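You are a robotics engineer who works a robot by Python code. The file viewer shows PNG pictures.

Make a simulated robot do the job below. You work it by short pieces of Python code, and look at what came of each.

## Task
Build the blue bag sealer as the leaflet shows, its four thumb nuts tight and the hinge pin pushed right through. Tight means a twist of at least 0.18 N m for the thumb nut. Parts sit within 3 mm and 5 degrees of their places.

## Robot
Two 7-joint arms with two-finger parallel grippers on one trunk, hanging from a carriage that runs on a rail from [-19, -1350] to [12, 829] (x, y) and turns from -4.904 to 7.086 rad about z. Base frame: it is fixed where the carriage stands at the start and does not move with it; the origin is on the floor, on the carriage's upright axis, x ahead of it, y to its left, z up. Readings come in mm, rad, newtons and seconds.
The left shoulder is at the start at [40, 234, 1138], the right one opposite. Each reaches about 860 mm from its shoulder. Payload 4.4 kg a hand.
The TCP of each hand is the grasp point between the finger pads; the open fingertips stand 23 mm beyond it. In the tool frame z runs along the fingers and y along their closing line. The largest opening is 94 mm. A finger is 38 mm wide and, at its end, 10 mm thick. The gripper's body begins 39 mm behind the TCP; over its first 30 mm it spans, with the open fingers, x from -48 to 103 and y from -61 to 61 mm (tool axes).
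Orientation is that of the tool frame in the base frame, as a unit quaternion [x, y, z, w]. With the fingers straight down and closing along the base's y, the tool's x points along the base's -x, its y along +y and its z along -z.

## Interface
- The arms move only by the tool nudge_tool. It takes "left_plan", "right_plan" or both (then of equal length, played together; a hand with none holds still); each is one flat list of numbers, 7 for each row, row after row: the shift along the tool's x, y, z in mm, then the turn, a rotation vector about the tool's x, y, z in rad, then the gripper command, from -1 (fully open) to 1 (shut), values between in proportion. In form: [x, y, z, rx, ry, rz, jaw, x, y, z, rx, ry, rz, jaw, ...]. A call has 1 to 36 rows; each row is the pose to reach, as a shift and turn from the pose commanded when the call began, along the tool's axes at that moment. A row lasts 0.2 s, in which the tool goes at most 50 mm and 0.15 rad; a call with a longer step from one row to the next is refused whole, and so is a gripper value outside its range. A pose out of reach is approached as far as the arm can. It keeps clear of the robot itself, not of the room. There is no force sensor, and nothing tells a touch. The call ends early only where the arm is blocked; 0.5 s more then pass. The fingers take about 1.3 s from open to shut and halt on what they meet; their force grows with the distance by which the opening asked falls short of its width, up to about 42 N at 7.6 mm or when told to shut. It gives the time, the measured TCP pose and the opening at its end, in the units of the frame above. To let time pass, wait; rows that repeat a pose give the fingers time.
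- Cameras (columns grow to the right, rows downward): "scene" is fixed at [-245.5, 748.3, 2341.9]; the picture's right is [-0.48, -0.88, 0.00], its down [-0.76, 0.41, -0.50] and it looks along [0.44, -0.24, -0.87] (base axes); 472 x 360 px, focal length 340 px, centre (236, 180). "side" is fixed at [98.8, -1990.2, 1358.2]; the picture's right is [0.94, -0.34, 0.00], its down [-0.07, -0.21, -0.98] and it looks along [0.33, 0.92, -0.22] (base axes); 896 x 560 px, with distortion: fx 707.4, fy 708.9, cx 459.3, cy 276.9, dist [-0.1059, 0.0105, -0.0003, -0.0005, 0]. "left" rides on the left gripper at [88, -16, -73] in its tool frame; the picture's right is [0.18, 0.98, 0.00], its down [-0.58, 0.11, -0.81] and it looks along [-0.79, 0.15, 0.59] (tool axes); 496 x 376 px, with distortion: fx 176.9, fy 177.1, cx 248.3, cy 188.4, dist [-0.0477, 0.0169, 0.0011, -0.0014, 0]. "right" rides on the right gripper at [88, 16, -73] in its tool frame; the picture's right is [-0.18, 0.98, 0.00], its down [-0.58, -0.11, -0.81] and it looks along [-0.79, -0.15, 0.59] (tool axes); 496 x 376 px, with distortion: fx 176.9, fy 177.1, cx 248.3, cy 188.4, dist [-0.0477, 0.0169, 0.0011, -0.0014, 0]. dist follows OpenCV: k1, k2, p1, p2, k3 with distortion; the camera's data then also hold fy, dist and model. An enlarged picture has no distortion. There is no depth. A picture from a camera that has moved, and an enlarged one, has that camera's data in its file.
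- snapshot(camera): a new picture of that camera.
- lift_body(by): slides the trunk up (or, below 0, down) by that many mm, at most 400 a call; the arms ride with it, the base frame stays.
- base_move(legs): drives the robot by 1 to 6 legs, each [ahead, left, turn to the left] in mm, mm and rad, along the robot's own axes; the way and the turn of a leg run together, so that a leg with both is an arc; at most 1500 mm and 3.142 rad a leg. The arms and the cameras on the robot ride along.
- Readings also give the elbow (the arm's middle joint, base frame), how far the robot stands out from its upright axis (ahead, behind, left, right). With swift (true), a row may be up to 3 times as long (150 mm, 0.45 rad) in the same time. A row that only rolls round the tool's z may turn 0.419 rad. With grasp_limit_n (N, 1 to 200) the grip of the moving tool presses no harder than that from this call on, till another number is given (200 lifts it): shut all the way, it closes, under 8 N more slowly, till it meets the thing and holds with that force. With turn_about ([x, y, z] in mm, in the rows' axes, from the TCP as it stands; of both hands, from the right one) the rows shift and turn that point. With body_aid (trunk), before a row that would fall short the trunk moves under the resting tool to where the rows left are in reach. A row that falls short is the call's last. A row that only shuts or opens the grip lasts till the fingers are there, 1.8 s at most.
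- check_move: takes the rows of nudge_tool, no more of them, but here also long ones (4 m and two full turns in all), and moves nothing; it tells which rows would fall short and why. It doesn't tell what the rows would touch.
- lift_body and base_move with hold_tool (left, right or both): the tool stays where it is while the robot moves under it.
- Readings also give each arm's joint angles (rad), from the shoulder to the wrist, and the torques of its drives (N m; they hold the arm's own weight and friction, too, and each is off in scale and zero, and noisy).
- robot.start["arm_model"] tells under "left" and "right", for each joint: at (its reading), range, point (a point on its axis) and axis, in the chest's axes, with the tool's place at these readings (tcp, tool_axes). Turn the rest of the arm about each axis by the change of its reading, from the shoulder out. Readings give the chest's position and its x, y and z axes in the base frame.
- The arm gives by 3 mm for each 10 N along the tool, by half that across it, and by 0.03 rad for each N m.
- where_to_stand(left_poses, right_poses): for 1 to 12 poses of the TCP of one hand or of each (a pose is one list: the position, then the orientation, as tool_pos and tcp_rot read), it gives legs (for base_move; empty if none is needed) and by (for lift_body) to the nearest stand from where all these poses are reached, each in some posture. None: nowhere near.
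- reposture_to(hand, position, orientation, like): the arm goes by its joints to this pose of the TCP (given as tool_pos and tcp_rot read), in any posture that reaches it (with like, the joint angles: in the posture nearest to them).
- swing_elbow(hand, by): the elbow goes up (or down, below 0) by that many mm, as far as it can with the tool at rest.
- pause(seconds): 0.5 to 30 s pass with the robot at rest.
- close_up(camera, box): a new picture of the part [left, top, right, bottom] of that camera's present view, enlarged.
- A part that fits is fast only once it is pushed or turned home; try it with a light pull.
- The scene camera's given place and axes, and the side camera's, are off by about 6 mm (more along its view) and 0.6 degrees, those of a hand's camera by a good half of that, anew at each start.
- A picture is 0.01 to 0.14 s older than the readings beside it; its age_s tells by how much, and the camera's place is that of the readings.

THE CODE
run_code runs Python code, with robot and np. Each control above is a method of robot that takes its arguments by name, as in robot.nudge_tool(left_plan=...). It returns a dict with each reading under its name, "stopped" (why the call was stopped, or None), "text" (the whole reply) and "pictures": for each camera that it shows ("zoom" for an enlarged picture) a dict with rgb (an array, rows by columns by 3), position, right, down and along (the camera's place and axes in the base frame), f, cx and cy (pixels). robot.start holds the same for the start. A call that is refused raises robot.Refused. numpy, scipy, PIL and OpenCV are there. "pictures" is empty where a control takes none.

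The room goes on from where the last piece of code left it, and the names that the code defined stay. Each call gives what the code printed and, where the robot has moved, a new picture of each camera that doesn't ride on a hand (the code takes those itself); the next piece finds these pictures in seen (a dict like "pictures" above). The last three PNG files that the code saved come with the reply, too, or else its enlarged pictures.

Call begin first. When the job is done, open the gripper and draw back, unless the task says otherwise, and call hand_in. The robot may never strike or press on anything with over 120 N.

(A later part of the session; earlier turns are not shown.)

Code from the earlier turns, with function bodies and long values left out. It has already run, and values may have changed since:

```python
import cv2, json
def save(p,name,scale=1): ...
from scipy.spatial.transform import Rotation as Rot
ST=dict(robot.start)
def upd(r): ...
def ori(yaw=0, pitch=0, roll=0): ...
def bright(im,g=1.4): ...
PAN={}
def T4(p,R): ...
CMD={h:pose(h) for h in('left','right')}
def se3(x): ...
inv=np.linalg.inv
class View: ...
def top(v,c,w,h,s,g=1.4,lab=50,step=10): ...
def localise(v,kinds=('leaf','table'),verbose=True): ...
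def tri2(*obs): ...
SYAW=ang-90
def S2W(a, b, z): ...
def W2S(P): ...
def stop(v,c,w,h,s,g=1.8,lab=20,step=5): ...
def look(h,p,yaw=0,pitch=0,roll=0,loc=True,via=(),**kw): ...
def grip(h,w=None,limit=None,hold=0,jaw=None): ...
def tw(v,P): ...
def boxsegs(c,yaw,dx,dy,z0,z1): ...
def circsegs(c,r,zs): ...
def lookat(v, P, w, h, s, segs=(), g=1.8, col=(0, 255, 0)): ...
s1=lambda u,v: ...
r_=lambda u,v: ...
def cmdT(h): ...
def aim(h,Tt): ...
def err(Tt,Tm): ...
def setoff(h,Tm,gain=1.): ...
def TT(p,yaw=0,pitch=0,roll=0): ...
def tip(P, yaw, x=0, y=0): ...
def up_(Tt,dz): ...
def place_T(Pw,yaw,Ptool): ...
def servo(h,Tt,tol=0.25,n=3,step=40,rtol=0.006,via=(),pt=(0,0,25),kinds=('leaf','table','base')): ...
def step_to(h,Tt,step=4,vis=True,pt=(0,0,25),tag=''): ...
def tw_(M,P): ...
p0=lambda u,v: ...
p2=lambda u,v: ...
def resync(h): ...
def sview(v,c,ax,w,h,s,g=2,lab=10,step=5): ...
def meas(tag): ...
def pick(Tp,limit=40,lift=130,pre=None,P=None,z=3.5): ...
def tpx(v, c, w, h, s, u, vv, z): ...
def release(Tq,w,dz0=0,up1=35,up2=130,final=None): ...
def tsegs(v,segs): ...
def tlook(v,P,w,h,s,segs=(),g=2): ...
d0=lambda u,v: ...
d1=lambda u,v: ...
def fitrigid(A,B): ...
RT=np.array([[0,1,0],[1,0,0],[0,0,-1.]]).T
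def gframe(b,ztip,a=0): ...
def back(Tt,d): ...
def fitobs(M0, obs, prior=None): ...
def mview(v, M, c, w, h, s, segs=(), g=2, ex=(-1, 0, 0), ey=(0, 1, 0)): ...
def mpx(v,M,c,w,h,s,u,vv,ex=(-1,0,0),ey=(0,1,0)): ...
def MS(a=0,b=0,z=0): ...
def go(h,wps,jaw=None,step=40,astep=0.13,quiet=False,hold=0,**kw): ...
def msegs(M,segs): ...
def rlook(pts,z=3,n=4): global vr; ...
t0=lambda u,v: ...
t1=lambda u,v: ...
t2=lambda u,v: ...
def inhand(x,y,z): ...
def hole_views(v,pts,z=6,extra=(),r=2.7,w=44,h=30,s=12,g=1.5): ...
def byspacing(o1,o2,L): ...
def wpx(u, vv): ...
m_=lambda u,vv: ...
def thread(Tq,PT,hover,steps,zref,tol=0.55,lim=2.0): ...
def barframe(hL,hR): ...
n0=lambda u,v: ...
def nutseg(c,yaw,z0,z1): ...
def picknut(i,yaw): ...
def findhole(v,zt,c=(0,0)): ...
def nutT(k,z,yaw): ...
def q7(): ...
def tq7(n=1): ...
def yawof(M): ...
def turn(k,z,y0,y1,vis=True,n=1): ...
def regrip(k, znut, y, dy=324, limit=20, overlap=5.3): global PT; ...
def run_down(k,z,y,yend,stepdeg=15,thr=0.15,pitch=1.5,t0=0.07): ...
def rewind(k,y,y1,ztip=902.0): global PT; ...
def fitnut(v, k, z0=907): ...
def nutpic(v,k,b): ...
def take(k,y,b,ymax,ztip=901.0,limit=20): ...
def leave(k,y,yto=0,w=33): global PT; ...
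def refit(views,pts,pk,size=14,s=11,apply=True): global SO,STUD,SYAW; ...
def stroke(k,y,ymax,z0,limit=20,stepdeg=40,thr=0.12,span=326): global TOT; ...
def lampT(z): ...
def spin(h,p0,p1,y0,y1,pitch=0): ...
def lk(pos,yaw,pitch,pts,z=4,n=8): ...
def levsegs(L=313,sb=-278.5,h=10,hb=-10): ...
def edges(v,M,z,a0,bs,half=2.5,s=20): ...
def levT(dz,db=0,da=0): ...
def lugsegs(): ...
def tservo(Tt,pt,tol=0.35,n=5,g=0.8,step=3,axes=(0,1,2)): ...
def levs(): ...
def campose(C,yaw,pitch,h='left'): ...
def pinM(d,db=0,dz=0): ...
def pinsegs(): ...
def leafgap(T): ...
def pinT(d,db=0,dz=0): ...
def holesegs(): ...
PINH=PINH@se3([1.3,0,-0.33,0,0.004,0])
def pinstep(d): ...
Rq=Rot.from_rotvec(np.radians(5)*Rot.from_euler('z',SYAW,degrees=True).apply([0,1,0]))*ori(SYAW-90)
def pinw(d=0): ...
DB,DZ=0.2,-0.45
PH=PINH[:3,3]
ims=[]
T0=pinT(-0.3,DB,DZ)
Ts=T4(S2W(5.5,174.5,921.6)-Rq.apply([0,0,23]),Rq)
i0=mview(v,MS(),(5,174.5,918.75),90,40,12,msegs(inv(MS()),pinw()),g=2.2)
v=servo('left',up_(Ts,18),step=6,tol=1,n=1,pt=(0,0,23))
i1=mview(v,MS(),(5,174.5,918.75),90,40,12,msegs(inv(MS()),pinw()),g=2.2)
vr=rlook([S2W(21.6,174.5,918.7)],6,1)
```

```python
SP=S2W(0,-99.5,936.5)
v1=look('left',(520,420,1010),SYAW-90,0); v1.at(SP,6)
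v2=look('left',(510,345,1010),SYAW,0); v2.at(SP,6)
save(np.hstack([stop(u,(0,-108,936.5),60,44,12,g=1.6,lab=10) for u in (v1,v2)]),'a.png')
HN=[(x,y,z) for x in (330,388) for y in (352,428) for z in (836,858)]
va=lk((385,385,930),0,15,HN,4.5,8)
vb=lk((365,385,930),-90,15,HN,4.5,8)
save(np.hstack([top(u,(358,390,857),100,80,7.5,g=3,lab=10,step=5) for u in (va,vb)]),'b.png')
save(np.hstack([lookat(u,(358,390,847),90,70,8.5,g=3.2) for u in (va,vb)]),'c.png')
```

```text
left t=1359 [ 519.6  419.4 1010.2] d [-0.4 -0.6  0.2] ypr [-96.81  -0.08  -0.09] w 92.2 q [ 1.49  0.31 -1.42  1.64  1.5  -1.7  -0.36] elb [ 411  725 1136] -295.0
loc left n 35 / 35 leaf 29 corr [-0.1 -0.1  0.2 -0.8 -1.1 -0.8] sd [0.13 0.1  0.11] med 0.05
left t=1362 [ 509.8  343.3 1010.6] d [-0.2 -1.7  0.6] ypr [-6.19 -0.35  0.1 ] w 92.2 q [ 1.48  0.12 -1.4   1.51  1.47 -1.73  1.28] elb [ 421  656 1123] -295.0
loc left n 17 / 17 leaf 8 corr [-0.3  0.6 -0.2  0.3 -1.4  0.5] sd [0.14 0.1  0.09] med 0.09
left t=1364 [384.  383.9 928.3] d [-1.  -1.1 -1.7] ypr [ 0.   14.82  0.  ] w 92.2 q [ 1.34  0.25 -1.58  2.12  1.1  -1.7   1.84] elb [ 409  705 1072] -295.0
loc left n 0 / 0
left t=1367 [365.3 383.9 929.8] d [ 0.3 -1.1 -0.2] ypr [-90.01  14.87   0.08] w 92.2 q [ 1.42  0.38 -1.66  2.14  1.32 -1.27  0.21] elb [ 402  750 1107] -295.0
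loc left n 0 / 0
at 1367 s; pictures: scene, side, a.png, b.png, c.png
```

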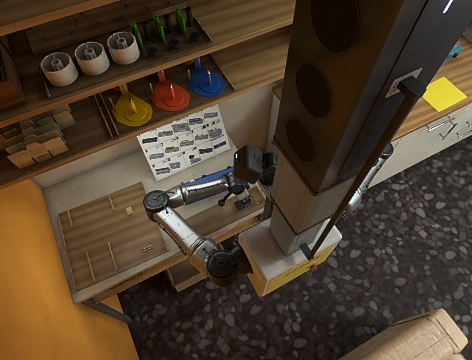

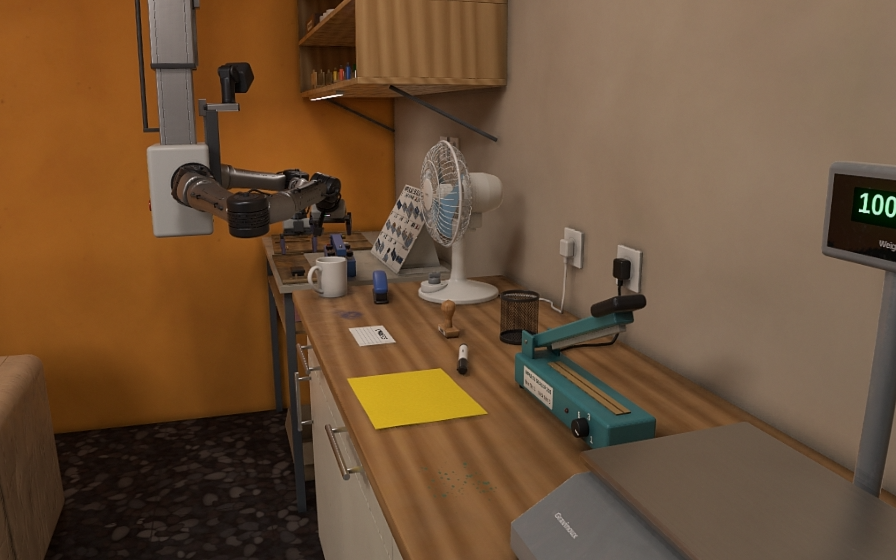

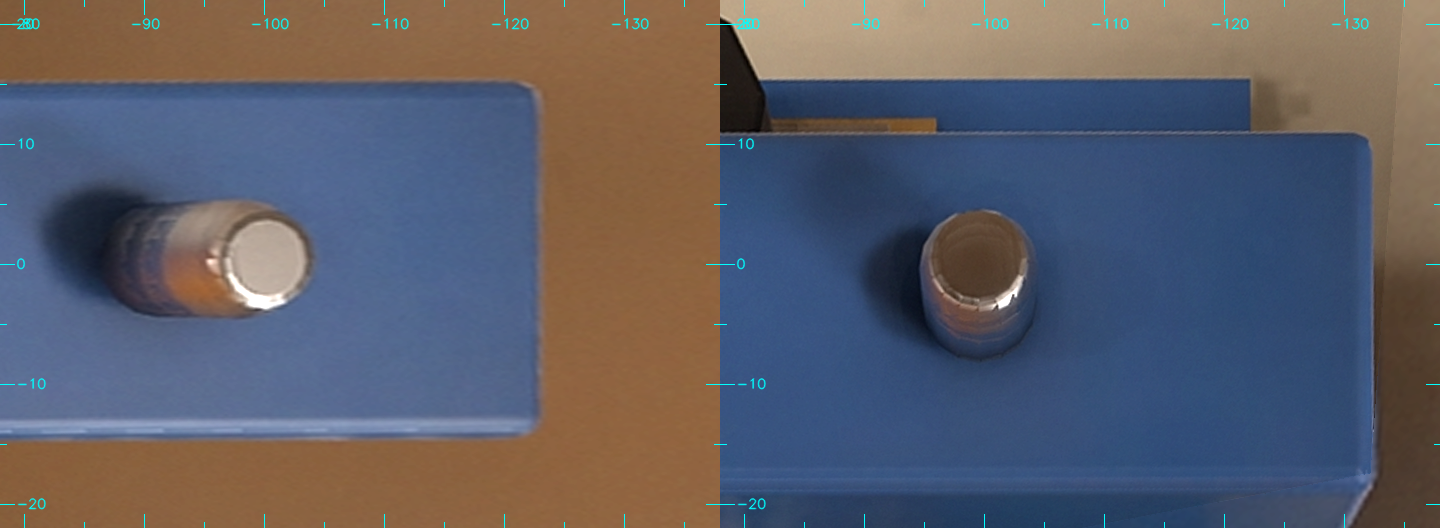

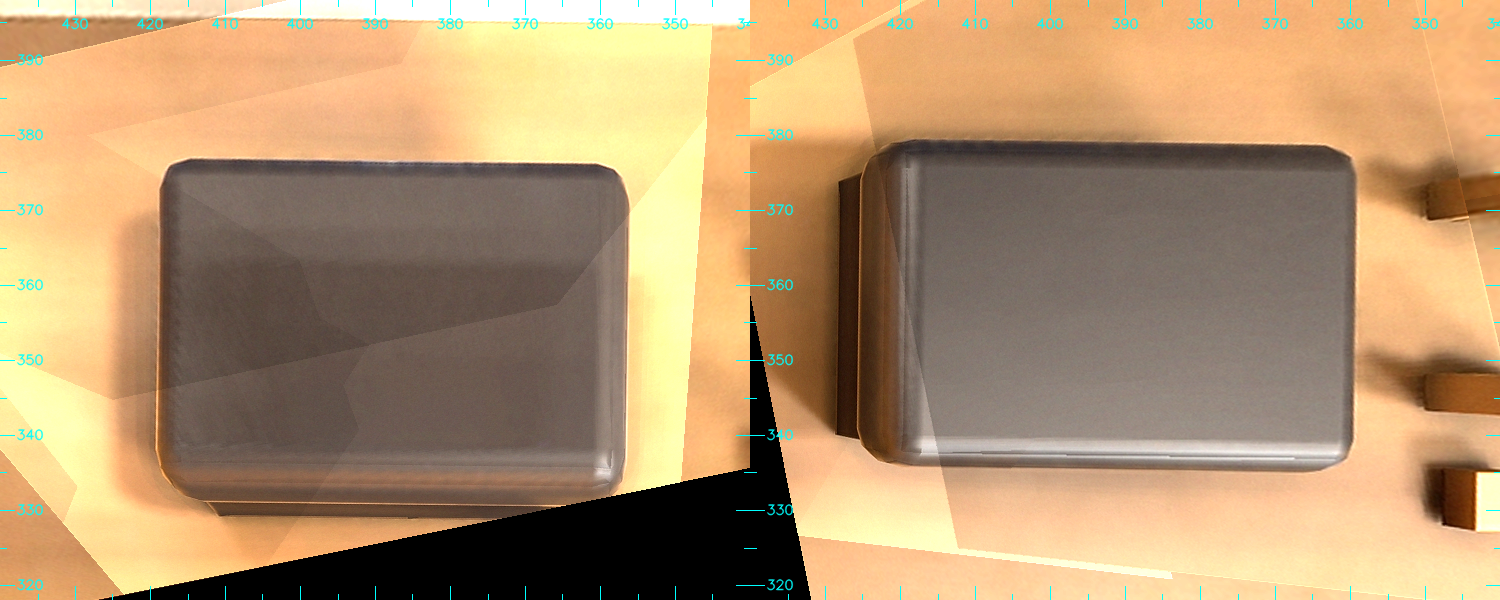

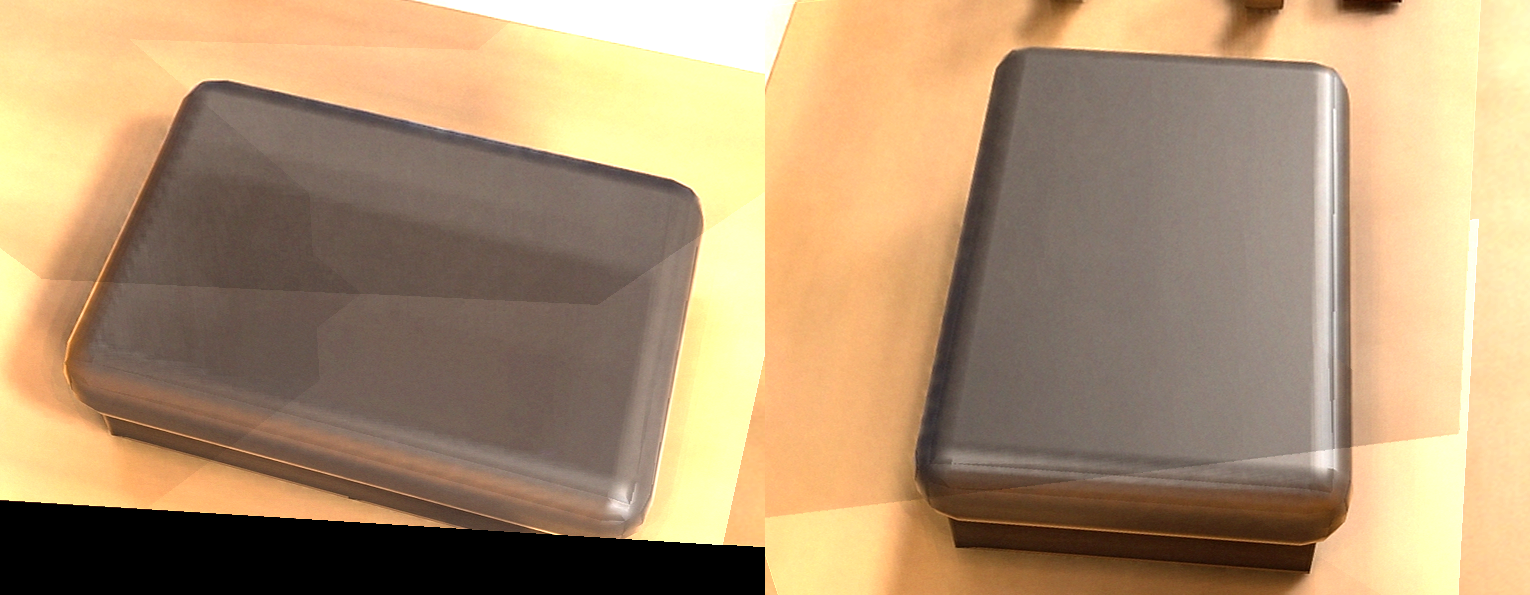

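```python
SP,e=tri2(mpx(v1,MS(),(0,-108,936.5),60,44,12,267,257,ex=(0,-1,0),ey=(-1,0,0)),mpx(v2,MS(),(0,-108,936.5),60,44,12,260,255,ex=(0,-1,0),ey=(-1,0,0))); print(W2S(SP),e)
MH=T4([358.0,388.7,836],Rot.from_euler('z',-0.75,degrees=True))
def hsegs(): return boxsegs((0,0),0,46,66,11,14.5)[:2]+boxsegs((0,0),0,38,58,18.5,18.5)[:1]+boxsegs((0,0),0,40,60,0,7)
grip('left',60); Tp=MH@gframe(0,4.5)
v=servo('left',up_(Tp,24),via=[aim('left',up_(Tp,70))],step=15,tol=0.7,n=3)
v.more([tw_(MH,(a,b,10)) for a in (-25,25) for b in (-35,35)],4,6)
save(np.hstack([mview(v,MH,(0,0,12),70,100,9,s_,g=3) for s_ in ((),hsegs())]),'a.png')
```

```text
[  0.55 -99.68 936.95] [0.03 0.03]
left width 60.1
servo left n 0 err [-1.09 -0.58 -0.09] [ 3.4 -1.9  4.2] w 60.1
servo left n 0 err [ 0.4  -0.13  0.33] [ 3.7 -1.1  4.8] w 60.1
at 1371 s; pictures: scene, side, a.png
```

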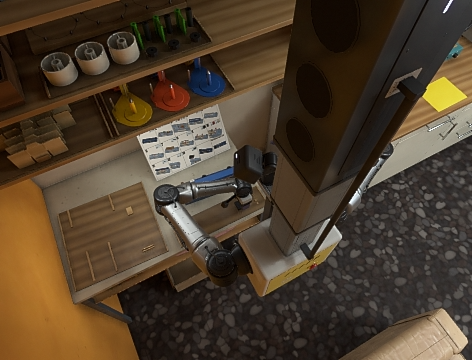

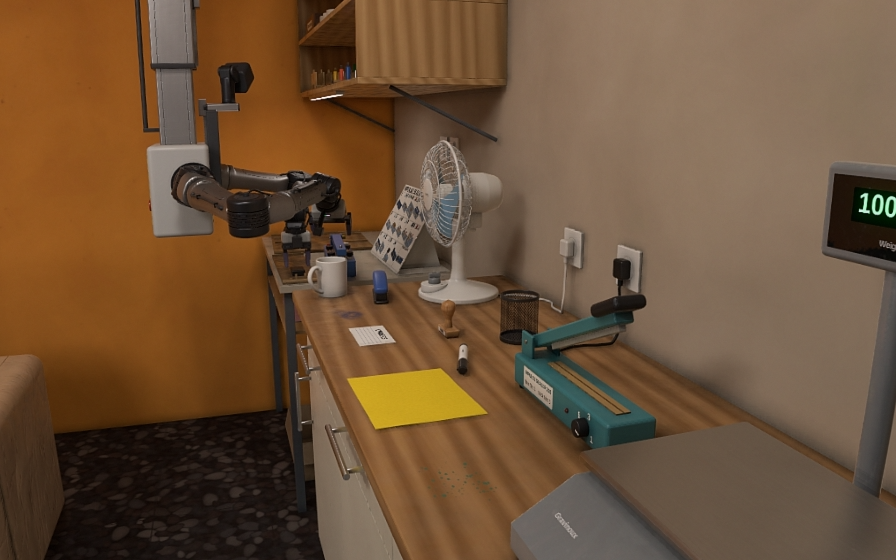

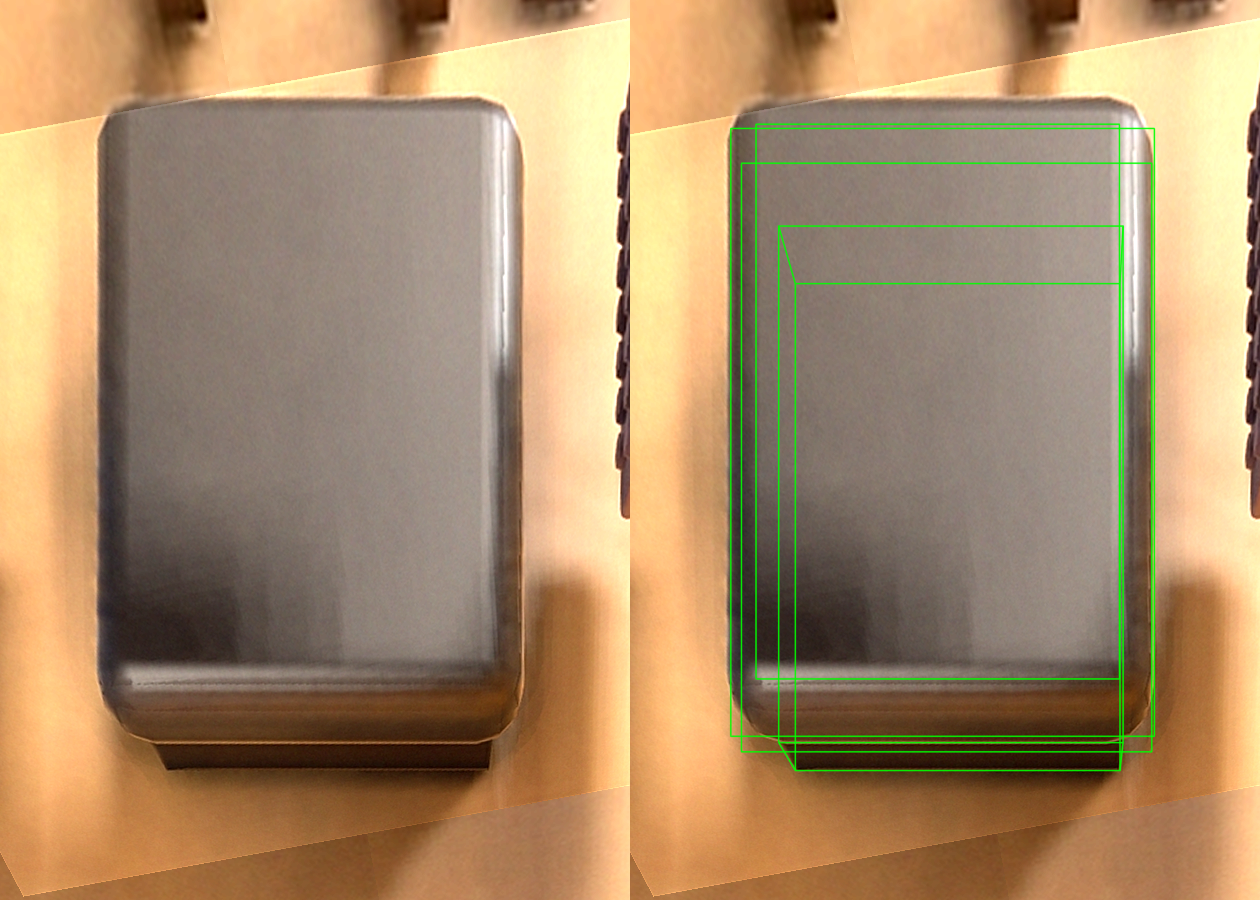

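```python
Tp=MH@gframe(0,5)
go('left',[aim('left',Tp)+(6,)],hold=1,quiet=True); grip('left',None,limit=42,hold=1)
v0=View('left'); INH=inv(v0.tool)@MH; print(INH[:3,3],Rot.from_matrix(INH[:3,:3]@RT.T).as_rotvec()*1e3)
go('left',[aim('left',up_(Tp,15))+(6,),aim('left',up_(Tp,140))+(25,)],quiet=True)
vl=look('left',(460,330,1045),-100,45)
Mh=vl.tool@INH; vl.more([tw_(Mh,(a,b,10)) for a in (-25,25) for b in (-35,35)],4,6)
vr=localise(View('right')); vr.more([tw_(Mh,(a,b,0)) for a in (-25,25) for b in (-35,35)],6,4)
def hsegs(): return boxsegs((0,0),0,40,60,0,9)+circsegs((0,0),5.5,[0])
save(np.hstack([lookat(vr,tw_(Mh,(0,0,5)),80,80,9.5,s_,g=4) for s_ in ((),msegs(Mh,hsegs()))]),'a.png')
save(np.hstack([mview(vl,Mh,(0,0,12),70,100,9,s_,g=3) for s_ in ((),hsegs())]),'b.png')
```

```text
left width 44.6
[-0.32  0.23 28.34] [-2.46  4.83  0.55]
left t=1377 [ 461.3  328.6 1045.1] d [ 1.3 -1.4  0.1] ypr [-99.98  45.06  -0.08] w 44.6 q [ 1.34  0.37 -1.29  1.83  1.68 -1.07 -0.37] elb [ 400  749 1086] -299.0
loc left n 0 / 0
loc right n 24 / 28 leaf 22 corr [-0.2  0.7 -0.1 -0.  -1.4 -0.1] sd [0.12 0.15 0.19] med 0.14
at 1377 s; pictures: scene, side, a.png, b.png
```

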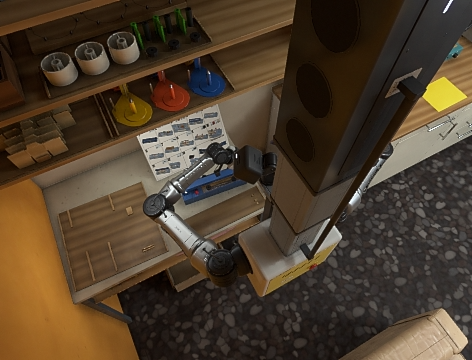

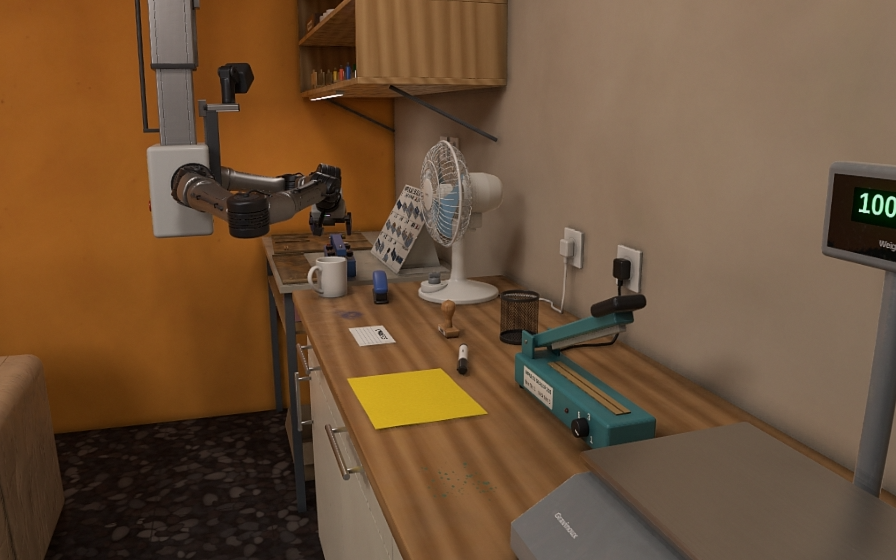

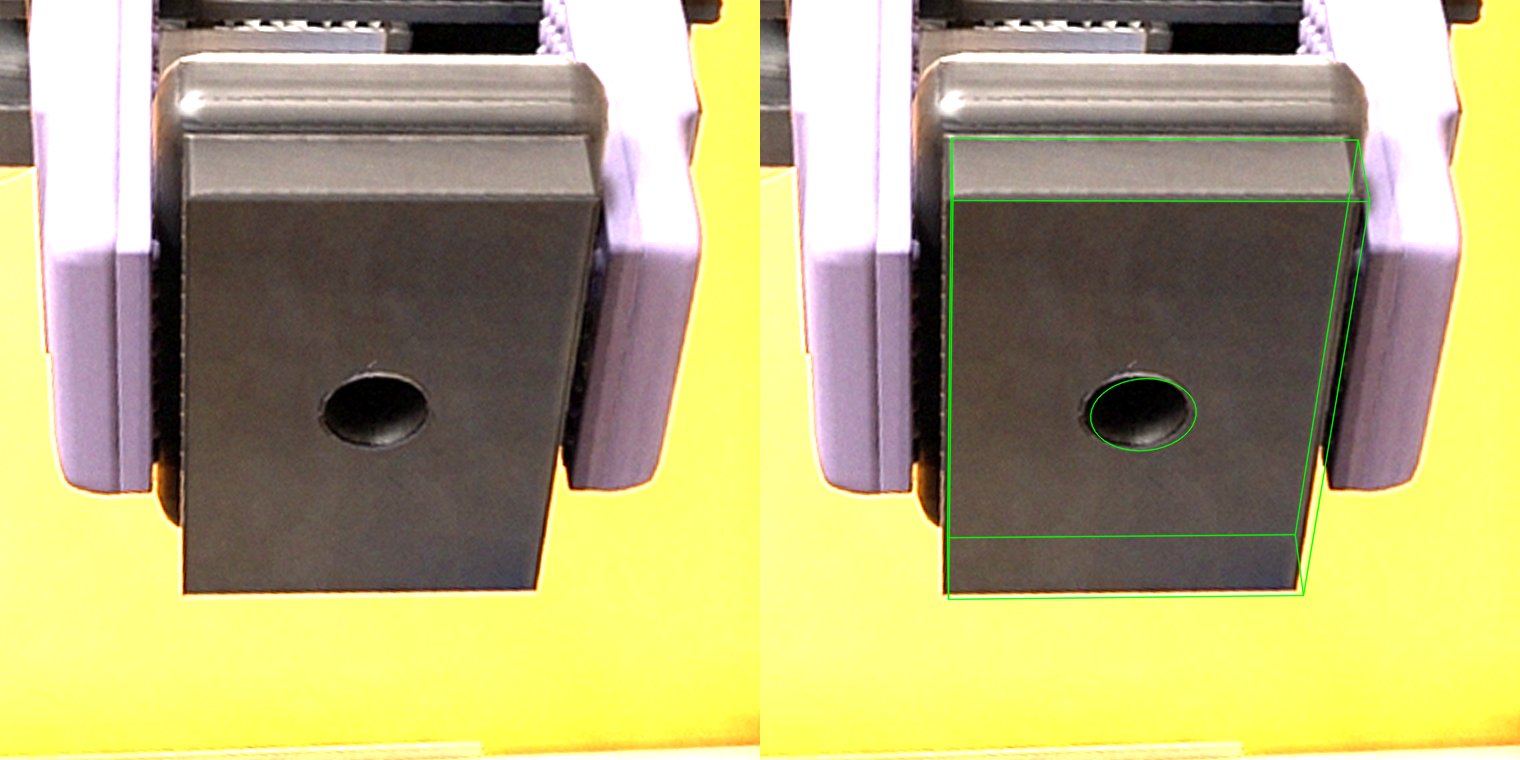

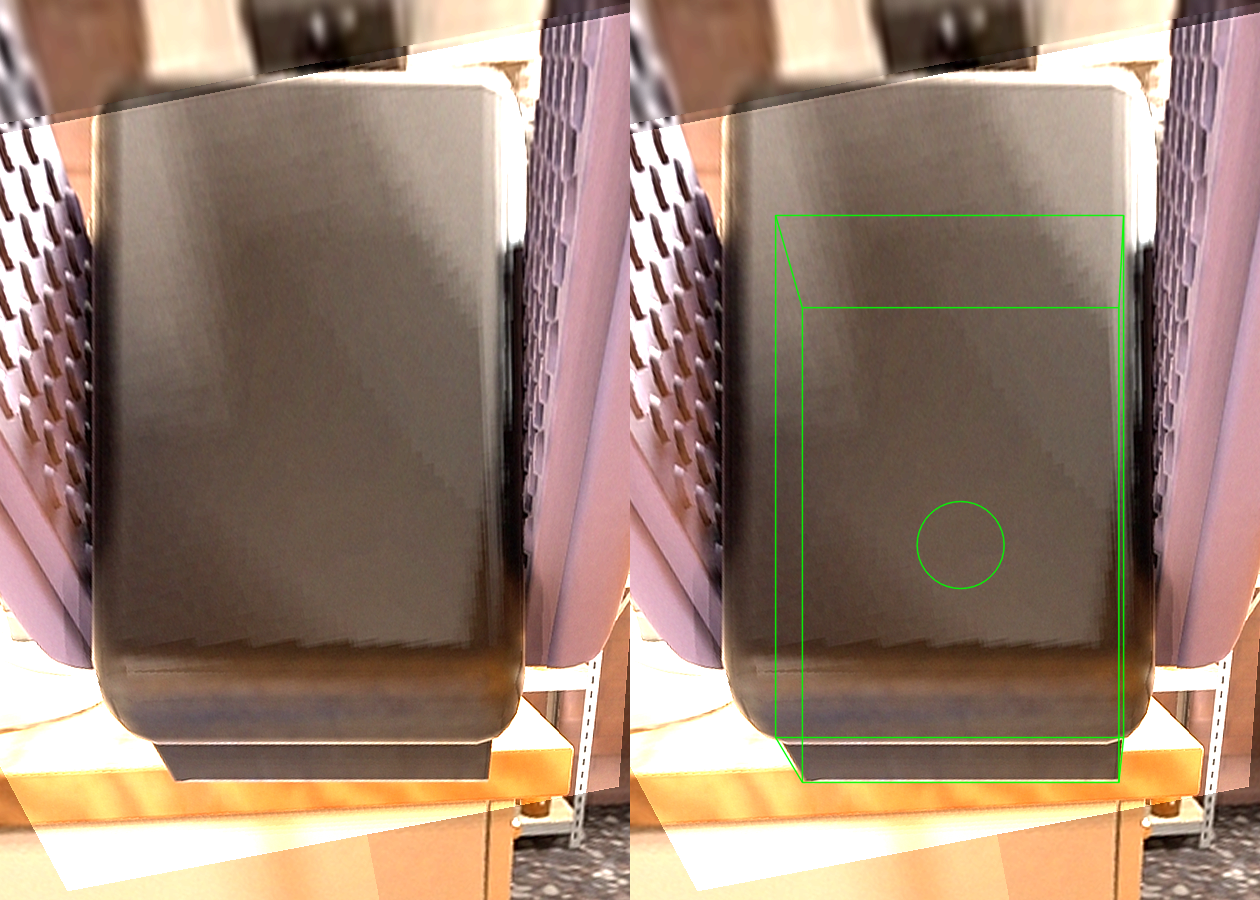

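```python
INH=INH@se3([-0.15,-0.25,0,0,0,0]); PT=INH[:3,3].copy()
def hM(z): return MS(0.55,-99.68,z)
def hT(z): return hM(z)@inv(INH)
v=servo('left',hT(941),via=[aim('left',hT(1000))],step=15,tol=0.55,n=3,pt=PT)
vr=rlook([S2W(0,-100,935)],6,1)
save(lookat(vr,S2W(0,-100,940),90,60,11,msegs(v.tool@INH,hsegs())+msegs(MS(),circsegs((0.55,-99.68),4.9,[928.9,936])),g=3),'a.png')
v=tservo(hT(939),PT,tol=0.5,n=3,axes=(0,1))
for z in (936.5,934.5,932,930,928.5):
    v=step_to('left',hT(z),step=2,pt=PT)
    if tw(v,PT)[2]-z>1.8: print('resisted'); break
vr=rlook([S2W(0,-100,935)],6,1)
save(lookat(vr,S2W(0,-100,935),90,60,11,msegs(v.tool@INH,hsegs()[:6]),g=3),'b.png')
```

```text
servo left n 11 err [-0.6  -0.51 -0.56] [ 2.5 -4.6 -2. ] w 44.6
servo left n 11 err [ 0.61 -0.25 -0.26] [-4.7 -0.3 -2.5] w 44.6
servo left n 11 err [-0.31  0.13  0.11] [-5.6  0.1 -3.3] w 44.6
tservo n 10 err(abz) [-0.17  0.02  0.43] [-5.6 -0.3 -2.8]
 z aim 936.5 off [ 0.12 -0.07  0.17] [5.8 0.3 3. ] n 10 w 44.6 tq [21.1 -0.9  8.  -0.7 -0.   0.   0.1]
 z aim 934.5 off [ 0.06 -0.05 -0.2 ] [5.5 0.7 3. ] n 10 w 44.6 tq [21.4 -1.1  8.  -0.5 -0.  -0.   0.1]
 z aim 932.0 off [ 0.09  0.38 -1.08] [4.9 0.2 2.8] n 10 w 44.6 tq [22.  -0.1  8.3 -0.1  0.1 -0.2  0.1]
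 z aim 930.0 off [ 0.13  0.42 -0.44] [5.4 0.4 3.2] n 10 w 44.6 tq [20.8 -0.6  8.1 -0.3 -0.   0.   0.1]
 z aim 928.5 off [ 0.14 -0.2   0.88] [ 4.5 -0.6  3.8] n 10 w 44.6 tq [20.1 -1.3  7.4  0.   0.1  0.1  0.1]
at 1385 s; pictures: scene, side, a.png, b.png
```

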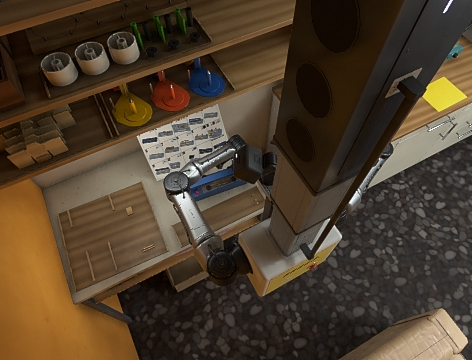

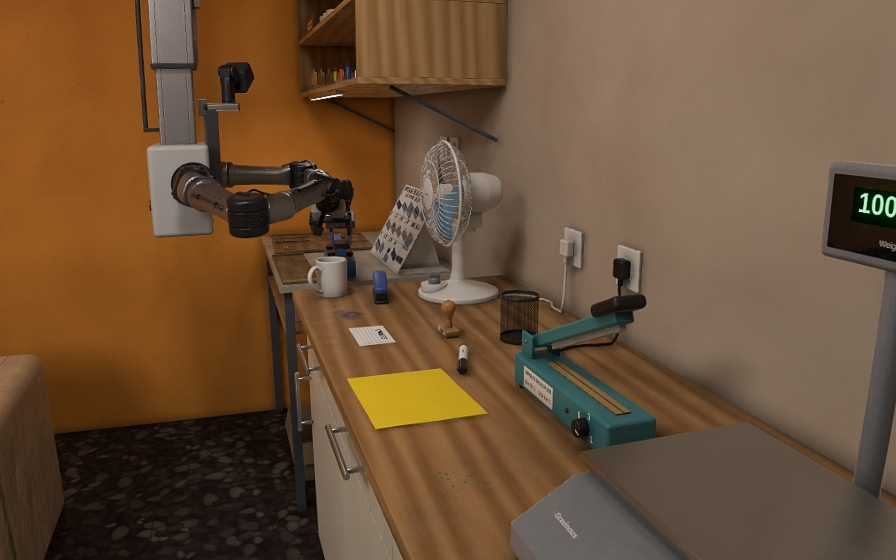

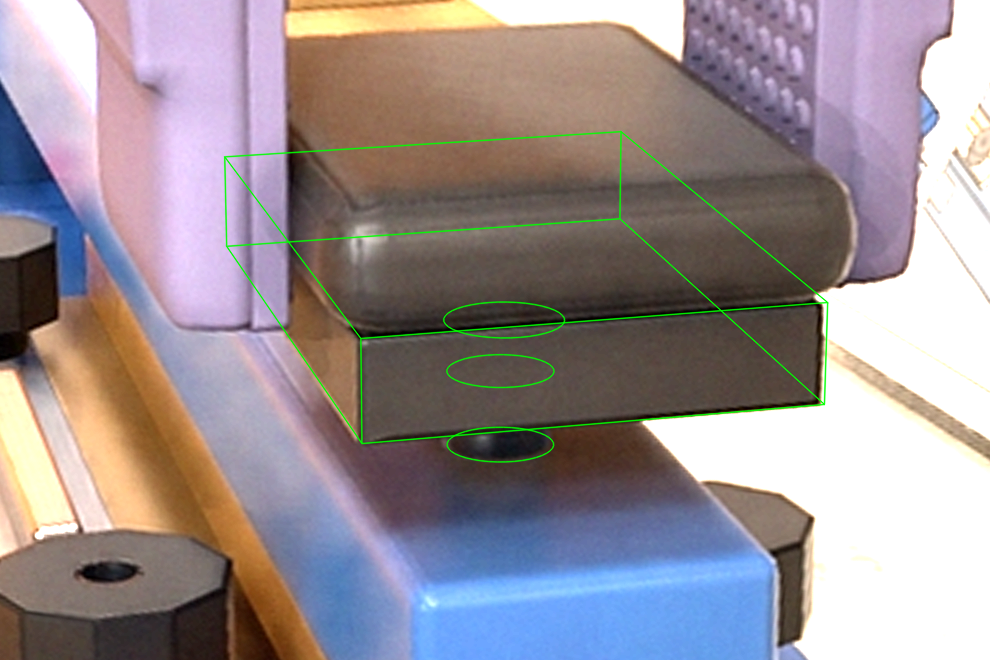

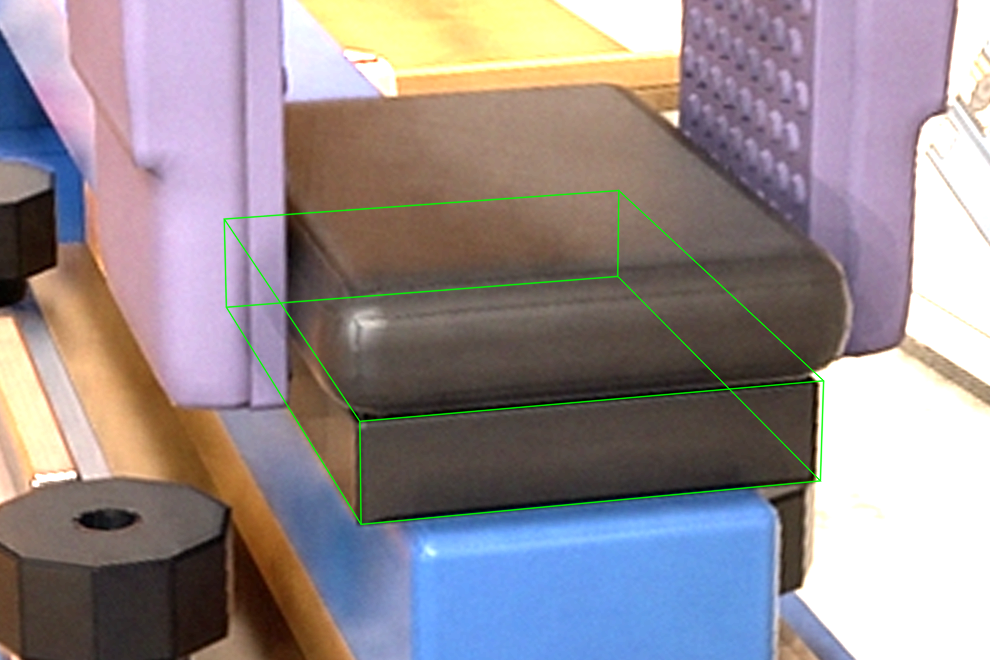

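```python
for z in (927,925.5,924,922.5):
    v=step_to('left',hT(z),step=2,pt=PT)
v=step_to('left',hT(929),step=2,pt=PT)
vr=rlook([S2W(0,-125,925)],6,1); i0=lookat(vr,S2W(0,-125,922),64,64,11,g=3)
def harc(dz):
    H=MS(0,175,918.5); return H@se3([0,0,0,-dz/275.,0,0])@inv(H)@hT(929.2)
print(tw_(harc(5),PT)-tw_(hT(929.2),PT))
v=step_to('left',harc(5),step=2,pt=PT)
vr=rlook([S2W(0,-125,925)],6,1); i1=lookat(vr,S2W(0,-125,922),64,64,11,g=3)
save(np.hstack([i0,i1]),'a.png')
```

```text
z aim 927.0 off [-0.17 -0.08  2.33] [ 1.3 -0.9  3. ] n 10 w 44.6 tq [17.  -1.1  5.2 -1.3 -0.3  0.3  0. ]
 z aim 925.5 off [ 0.02 -0.13  3.84] [ 1.6 -0.   3.4] n 10 w 44.6 tq [16.5 -1.   4.7 -1.2 -0.3  0.3  0.1]
 z aim 924.0 off [ 0.14 -0.16  5.35] [1.4 0.3 3.6] n 10 w 44.6 tq [15.9 -0.7  3.9 -1.1 -0.4  0.4  0.1]
 z aim 922.5 off [ 0.37 -0.31  6.83] [1.7 0.9 4.3] n 10 w 44.6 tq [14.1 -0.6  2.8 -1.7 -0.6  0.5  0. ]
 z aim 929.0 off [ 0.45 -0.42  0.31] [ 1.4 -1.5  4.6] n 10 w 44.6 tq [19.3 -0.4  6.6 -0.2 -0.1  0.2  0.1]
[0.03 0.24 4.99]
 z aim 934.2 off [-0.28  0.14 -1.13] [ 4.8 -3.8 -1.6] n 10 w 44.6 tq [21.4 -0.4  9.1 -0.2  0.1  0.4  0. ]
at 1389 s; pictures: scene, side, a.png
```

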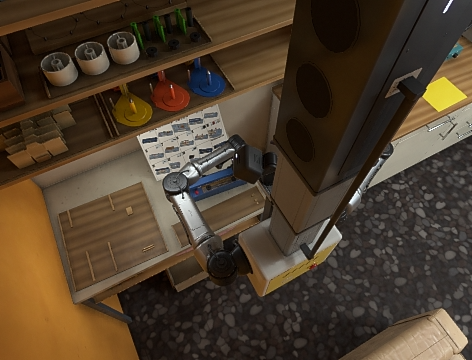

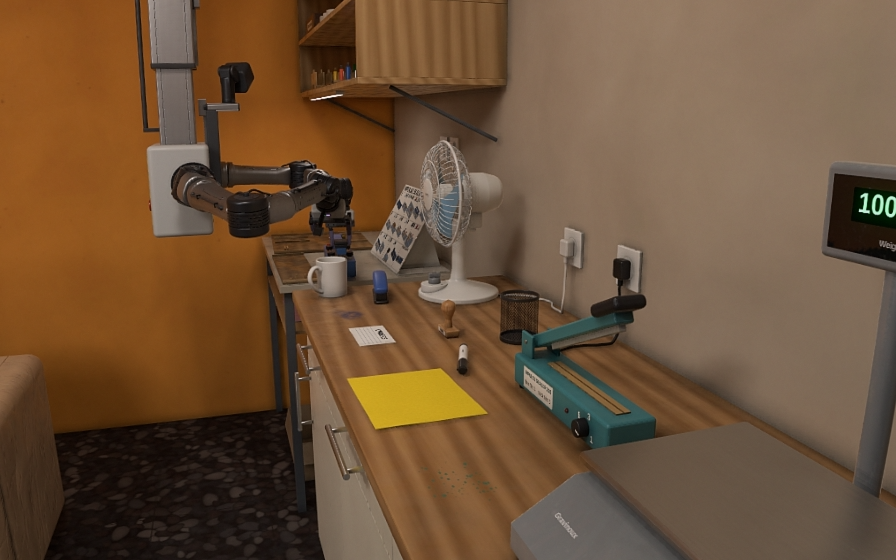

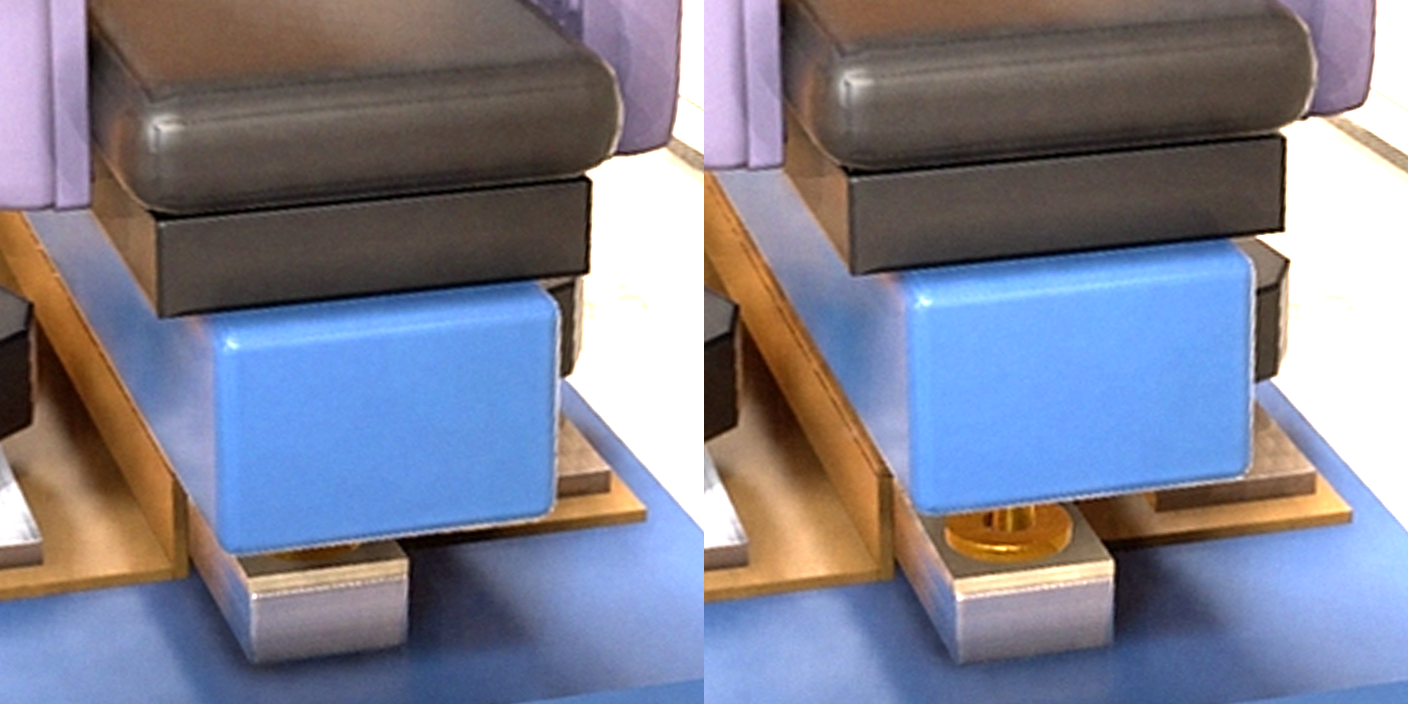

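```python
v=step_to('left',harc(2),step=2,pt=PT); v=step_to('left',hT(928.6),step=2,pt=PT)
release(hT(929.0),60,up1=35,up2=90,final=94); grip('left',jaw=-1,limit=200)
ALL=[S2W(a,b,z) for a in (-48,48) for b in (-138,200) for z in (886,945)]
va=look('left',S2W(25,20,1080),SYAW,-20); va.more(ALL,4,12)
save(stop(va,(0,30,905),380,130,4,g=1.9),'a.png')
vb=look('left',S2W(6,165,990),SYAW-90,0,via=[(S2W(6,165,1040),ori(SYAW-90))]); vb.at(S2W(5,174.5,918),4); vb.at(S2W(0,126,900),3)
save(mview(vb,MS(),(5,160,918.75),100,80,11,msegs(inv(MS()),pinw()),g=2.2),'b.png')
vc=look('left',S2W(0,-40,1030),SYAW-90,-10); vc.more([S2W(a,b,930) for a in (-48,48) for b in (-150,-40)],4,6)
save(mview(vc,MS(),(0,-90,929.3),110,130,7,msegs(T4([0.3,-100,929.3],Rot.identity()),hsegs()[:6]),g=2.5),'c.png')
```

```text
z aim 931.2 off [-0.35 -0.07  0.09] [ 0.2 -3.9 -1.5] n 10 w 44.6 tq [21.7 -1.3  8.5 -0.3  0.1  0.3  0.2]
 z aim 928.6 off [0.14 0.11 0.86] [-0.8 -3.6  0.1] n 10 w 44.6 tq [20.8 -1.8  7.7 -0.1  0.1  0.6  0.2]
left width 59.7
left width 93.5
left width 93.5
left t=1398 [ 536.5  447.5 1080.3] d [ 0.11 -1.38  0.3 ] ypr [ -6.64 -20.08  -0.01] w 93.5 q [ 1.72  0.28 -1.62  1.36  2.01 -1.79  1.  ] elb [ 412  713 1221] -299.0
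loc left n 25 / 27 leaf 8 corr [ 0.   0.6 -0.1  0.7 -1.5 -1.7] sd [0.14 0.13 0.09] med 0.1
left t=1401 [533.6 592.9 990.4] d [-0.48 -2.2   0.4 ] ypr [-96.49  -0.     0.  ] w 93.5 q [ 1.55  0.72 -1.57  1.78  1.55 -1.56 -0.61] elb [ 350  865 1159] -299.0
loc left n 30 / 30 leaf 16 corr [ 0.3  0.4 -0.6 -0.8 -1.5  0.2] sd [0.07 0.11 0.07] med 0.07
left t=1403 [ 504.   392.9 1032.5] d [-0.7   0.77  2.5 ] ypr [-96.26 -10.08   0.1 ] w 93.5 q [ 1.66  0.19 -1.6   1.6   1.6  -1.72 -0.27] elb [ 420  681 1193] -299.0
loc left n 39 / 39 leaf 33 corr [-0.7  0.1  1.1 -0.3  0.5  0.4] sd [0.15 0.12 0.13] med 0.06
at 1403 s; pictures: scene, side, a.png, b.png, c.png
```

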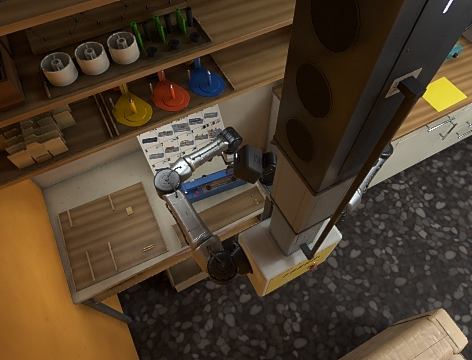

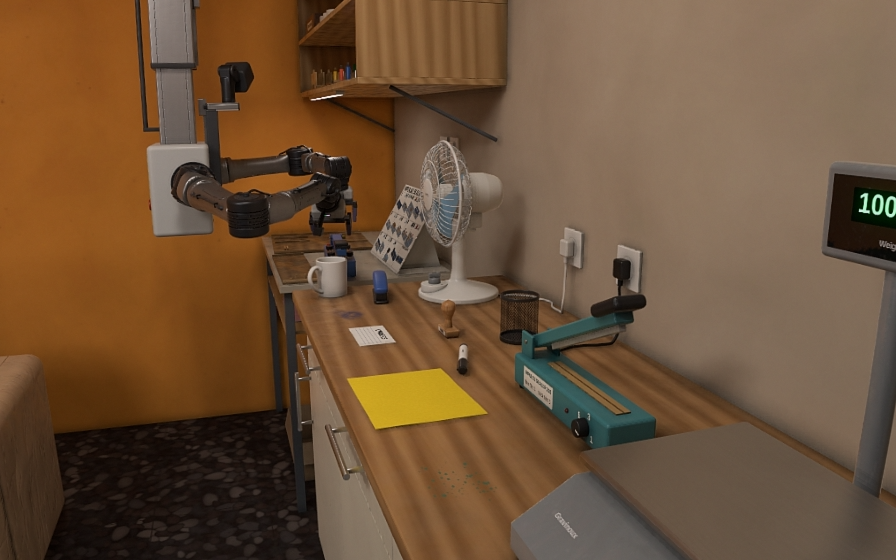

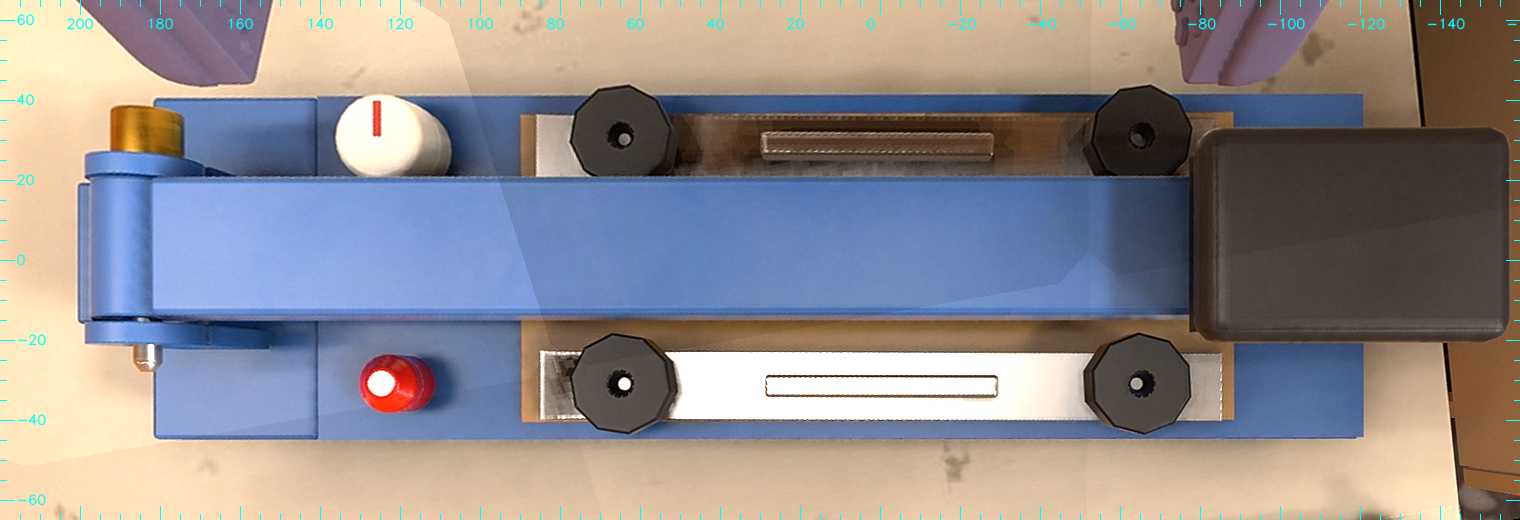

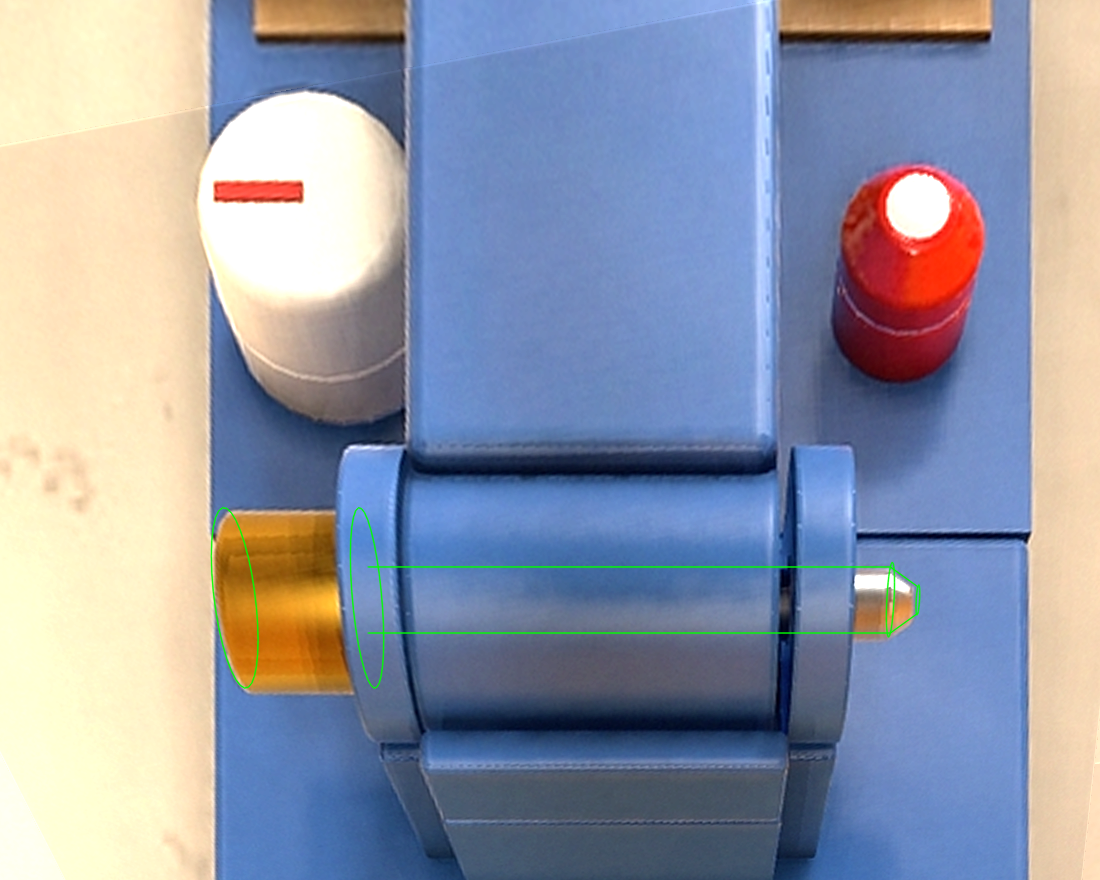

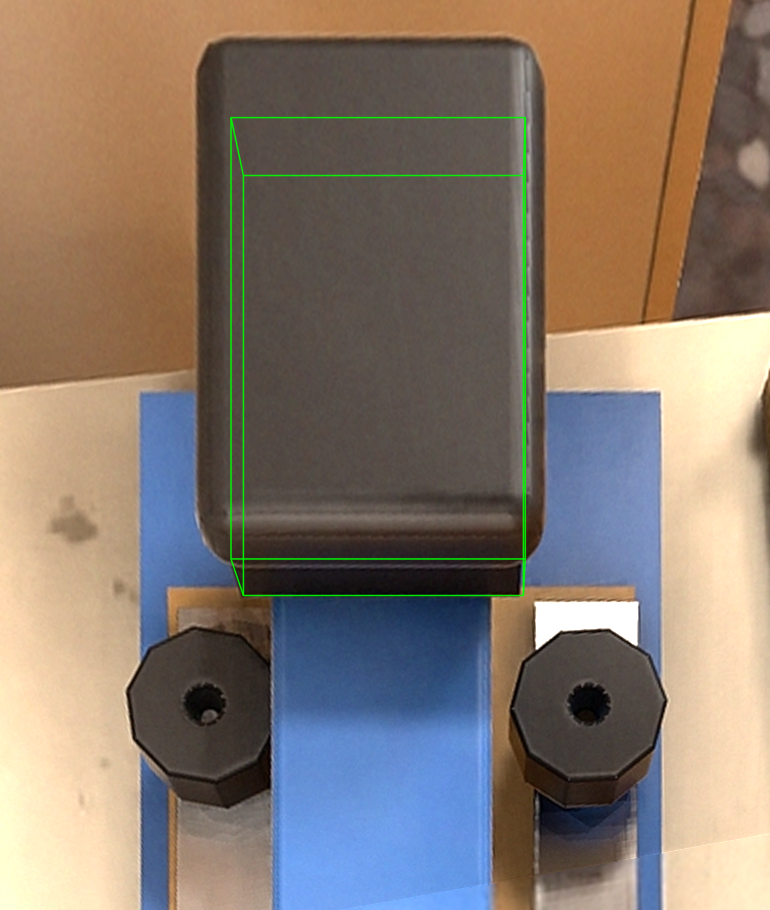

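```python
go('left',[((490,450,1080),ori(-60,0)),((390,600,1090),ori(-20,10))],hold=1)
go('right',[((400,100,1060),ori(62,30))],hold=1)
upd(robot.pause(seconds=2))
v=localise(View('left')); v.more(ALL,4,9)
save(lookat(v,S2W(0,35,890),400,220,3.6,g=1.9),'a.png')
save(cv2.resize(bright(v.T[0]['rgb'][::-1,::-1].copy(),1.6),None,fx=2,fy=2),'b.png')
print(ST['left_width'],ST['right_width'])
```

```text
left t=1406 [ 390.7  599.4 1089. ] d [ 0.7 -0.6 -1. ] ypr [-19.99  10.04  -0.1 ] w 93.5 q [ 1.75  0.94 -1.47  2.35  1.67 -1.58  1.08] elb [ 288  924 1210] -299.0
right t=1407 [ 399.9  100.8 1060.9] d [-0.1  0.8  0.9] ypr [61.77 30.28  0.27] w 93.8 q [ 1.21  1.43 -1.05  2.29  1.76 -1.21 -0.24] elb [ 127 -192 1149] -299.0
loc left n 33 / 45 leaf 33 corr [-0.6  0.6 -0.2  0.6 -0.8 -0.7] sd [0.1  0.09 0.15] med 0.18
93.5 93.8
at 1409 s; pictures: scene, side, a.png, b.png
```

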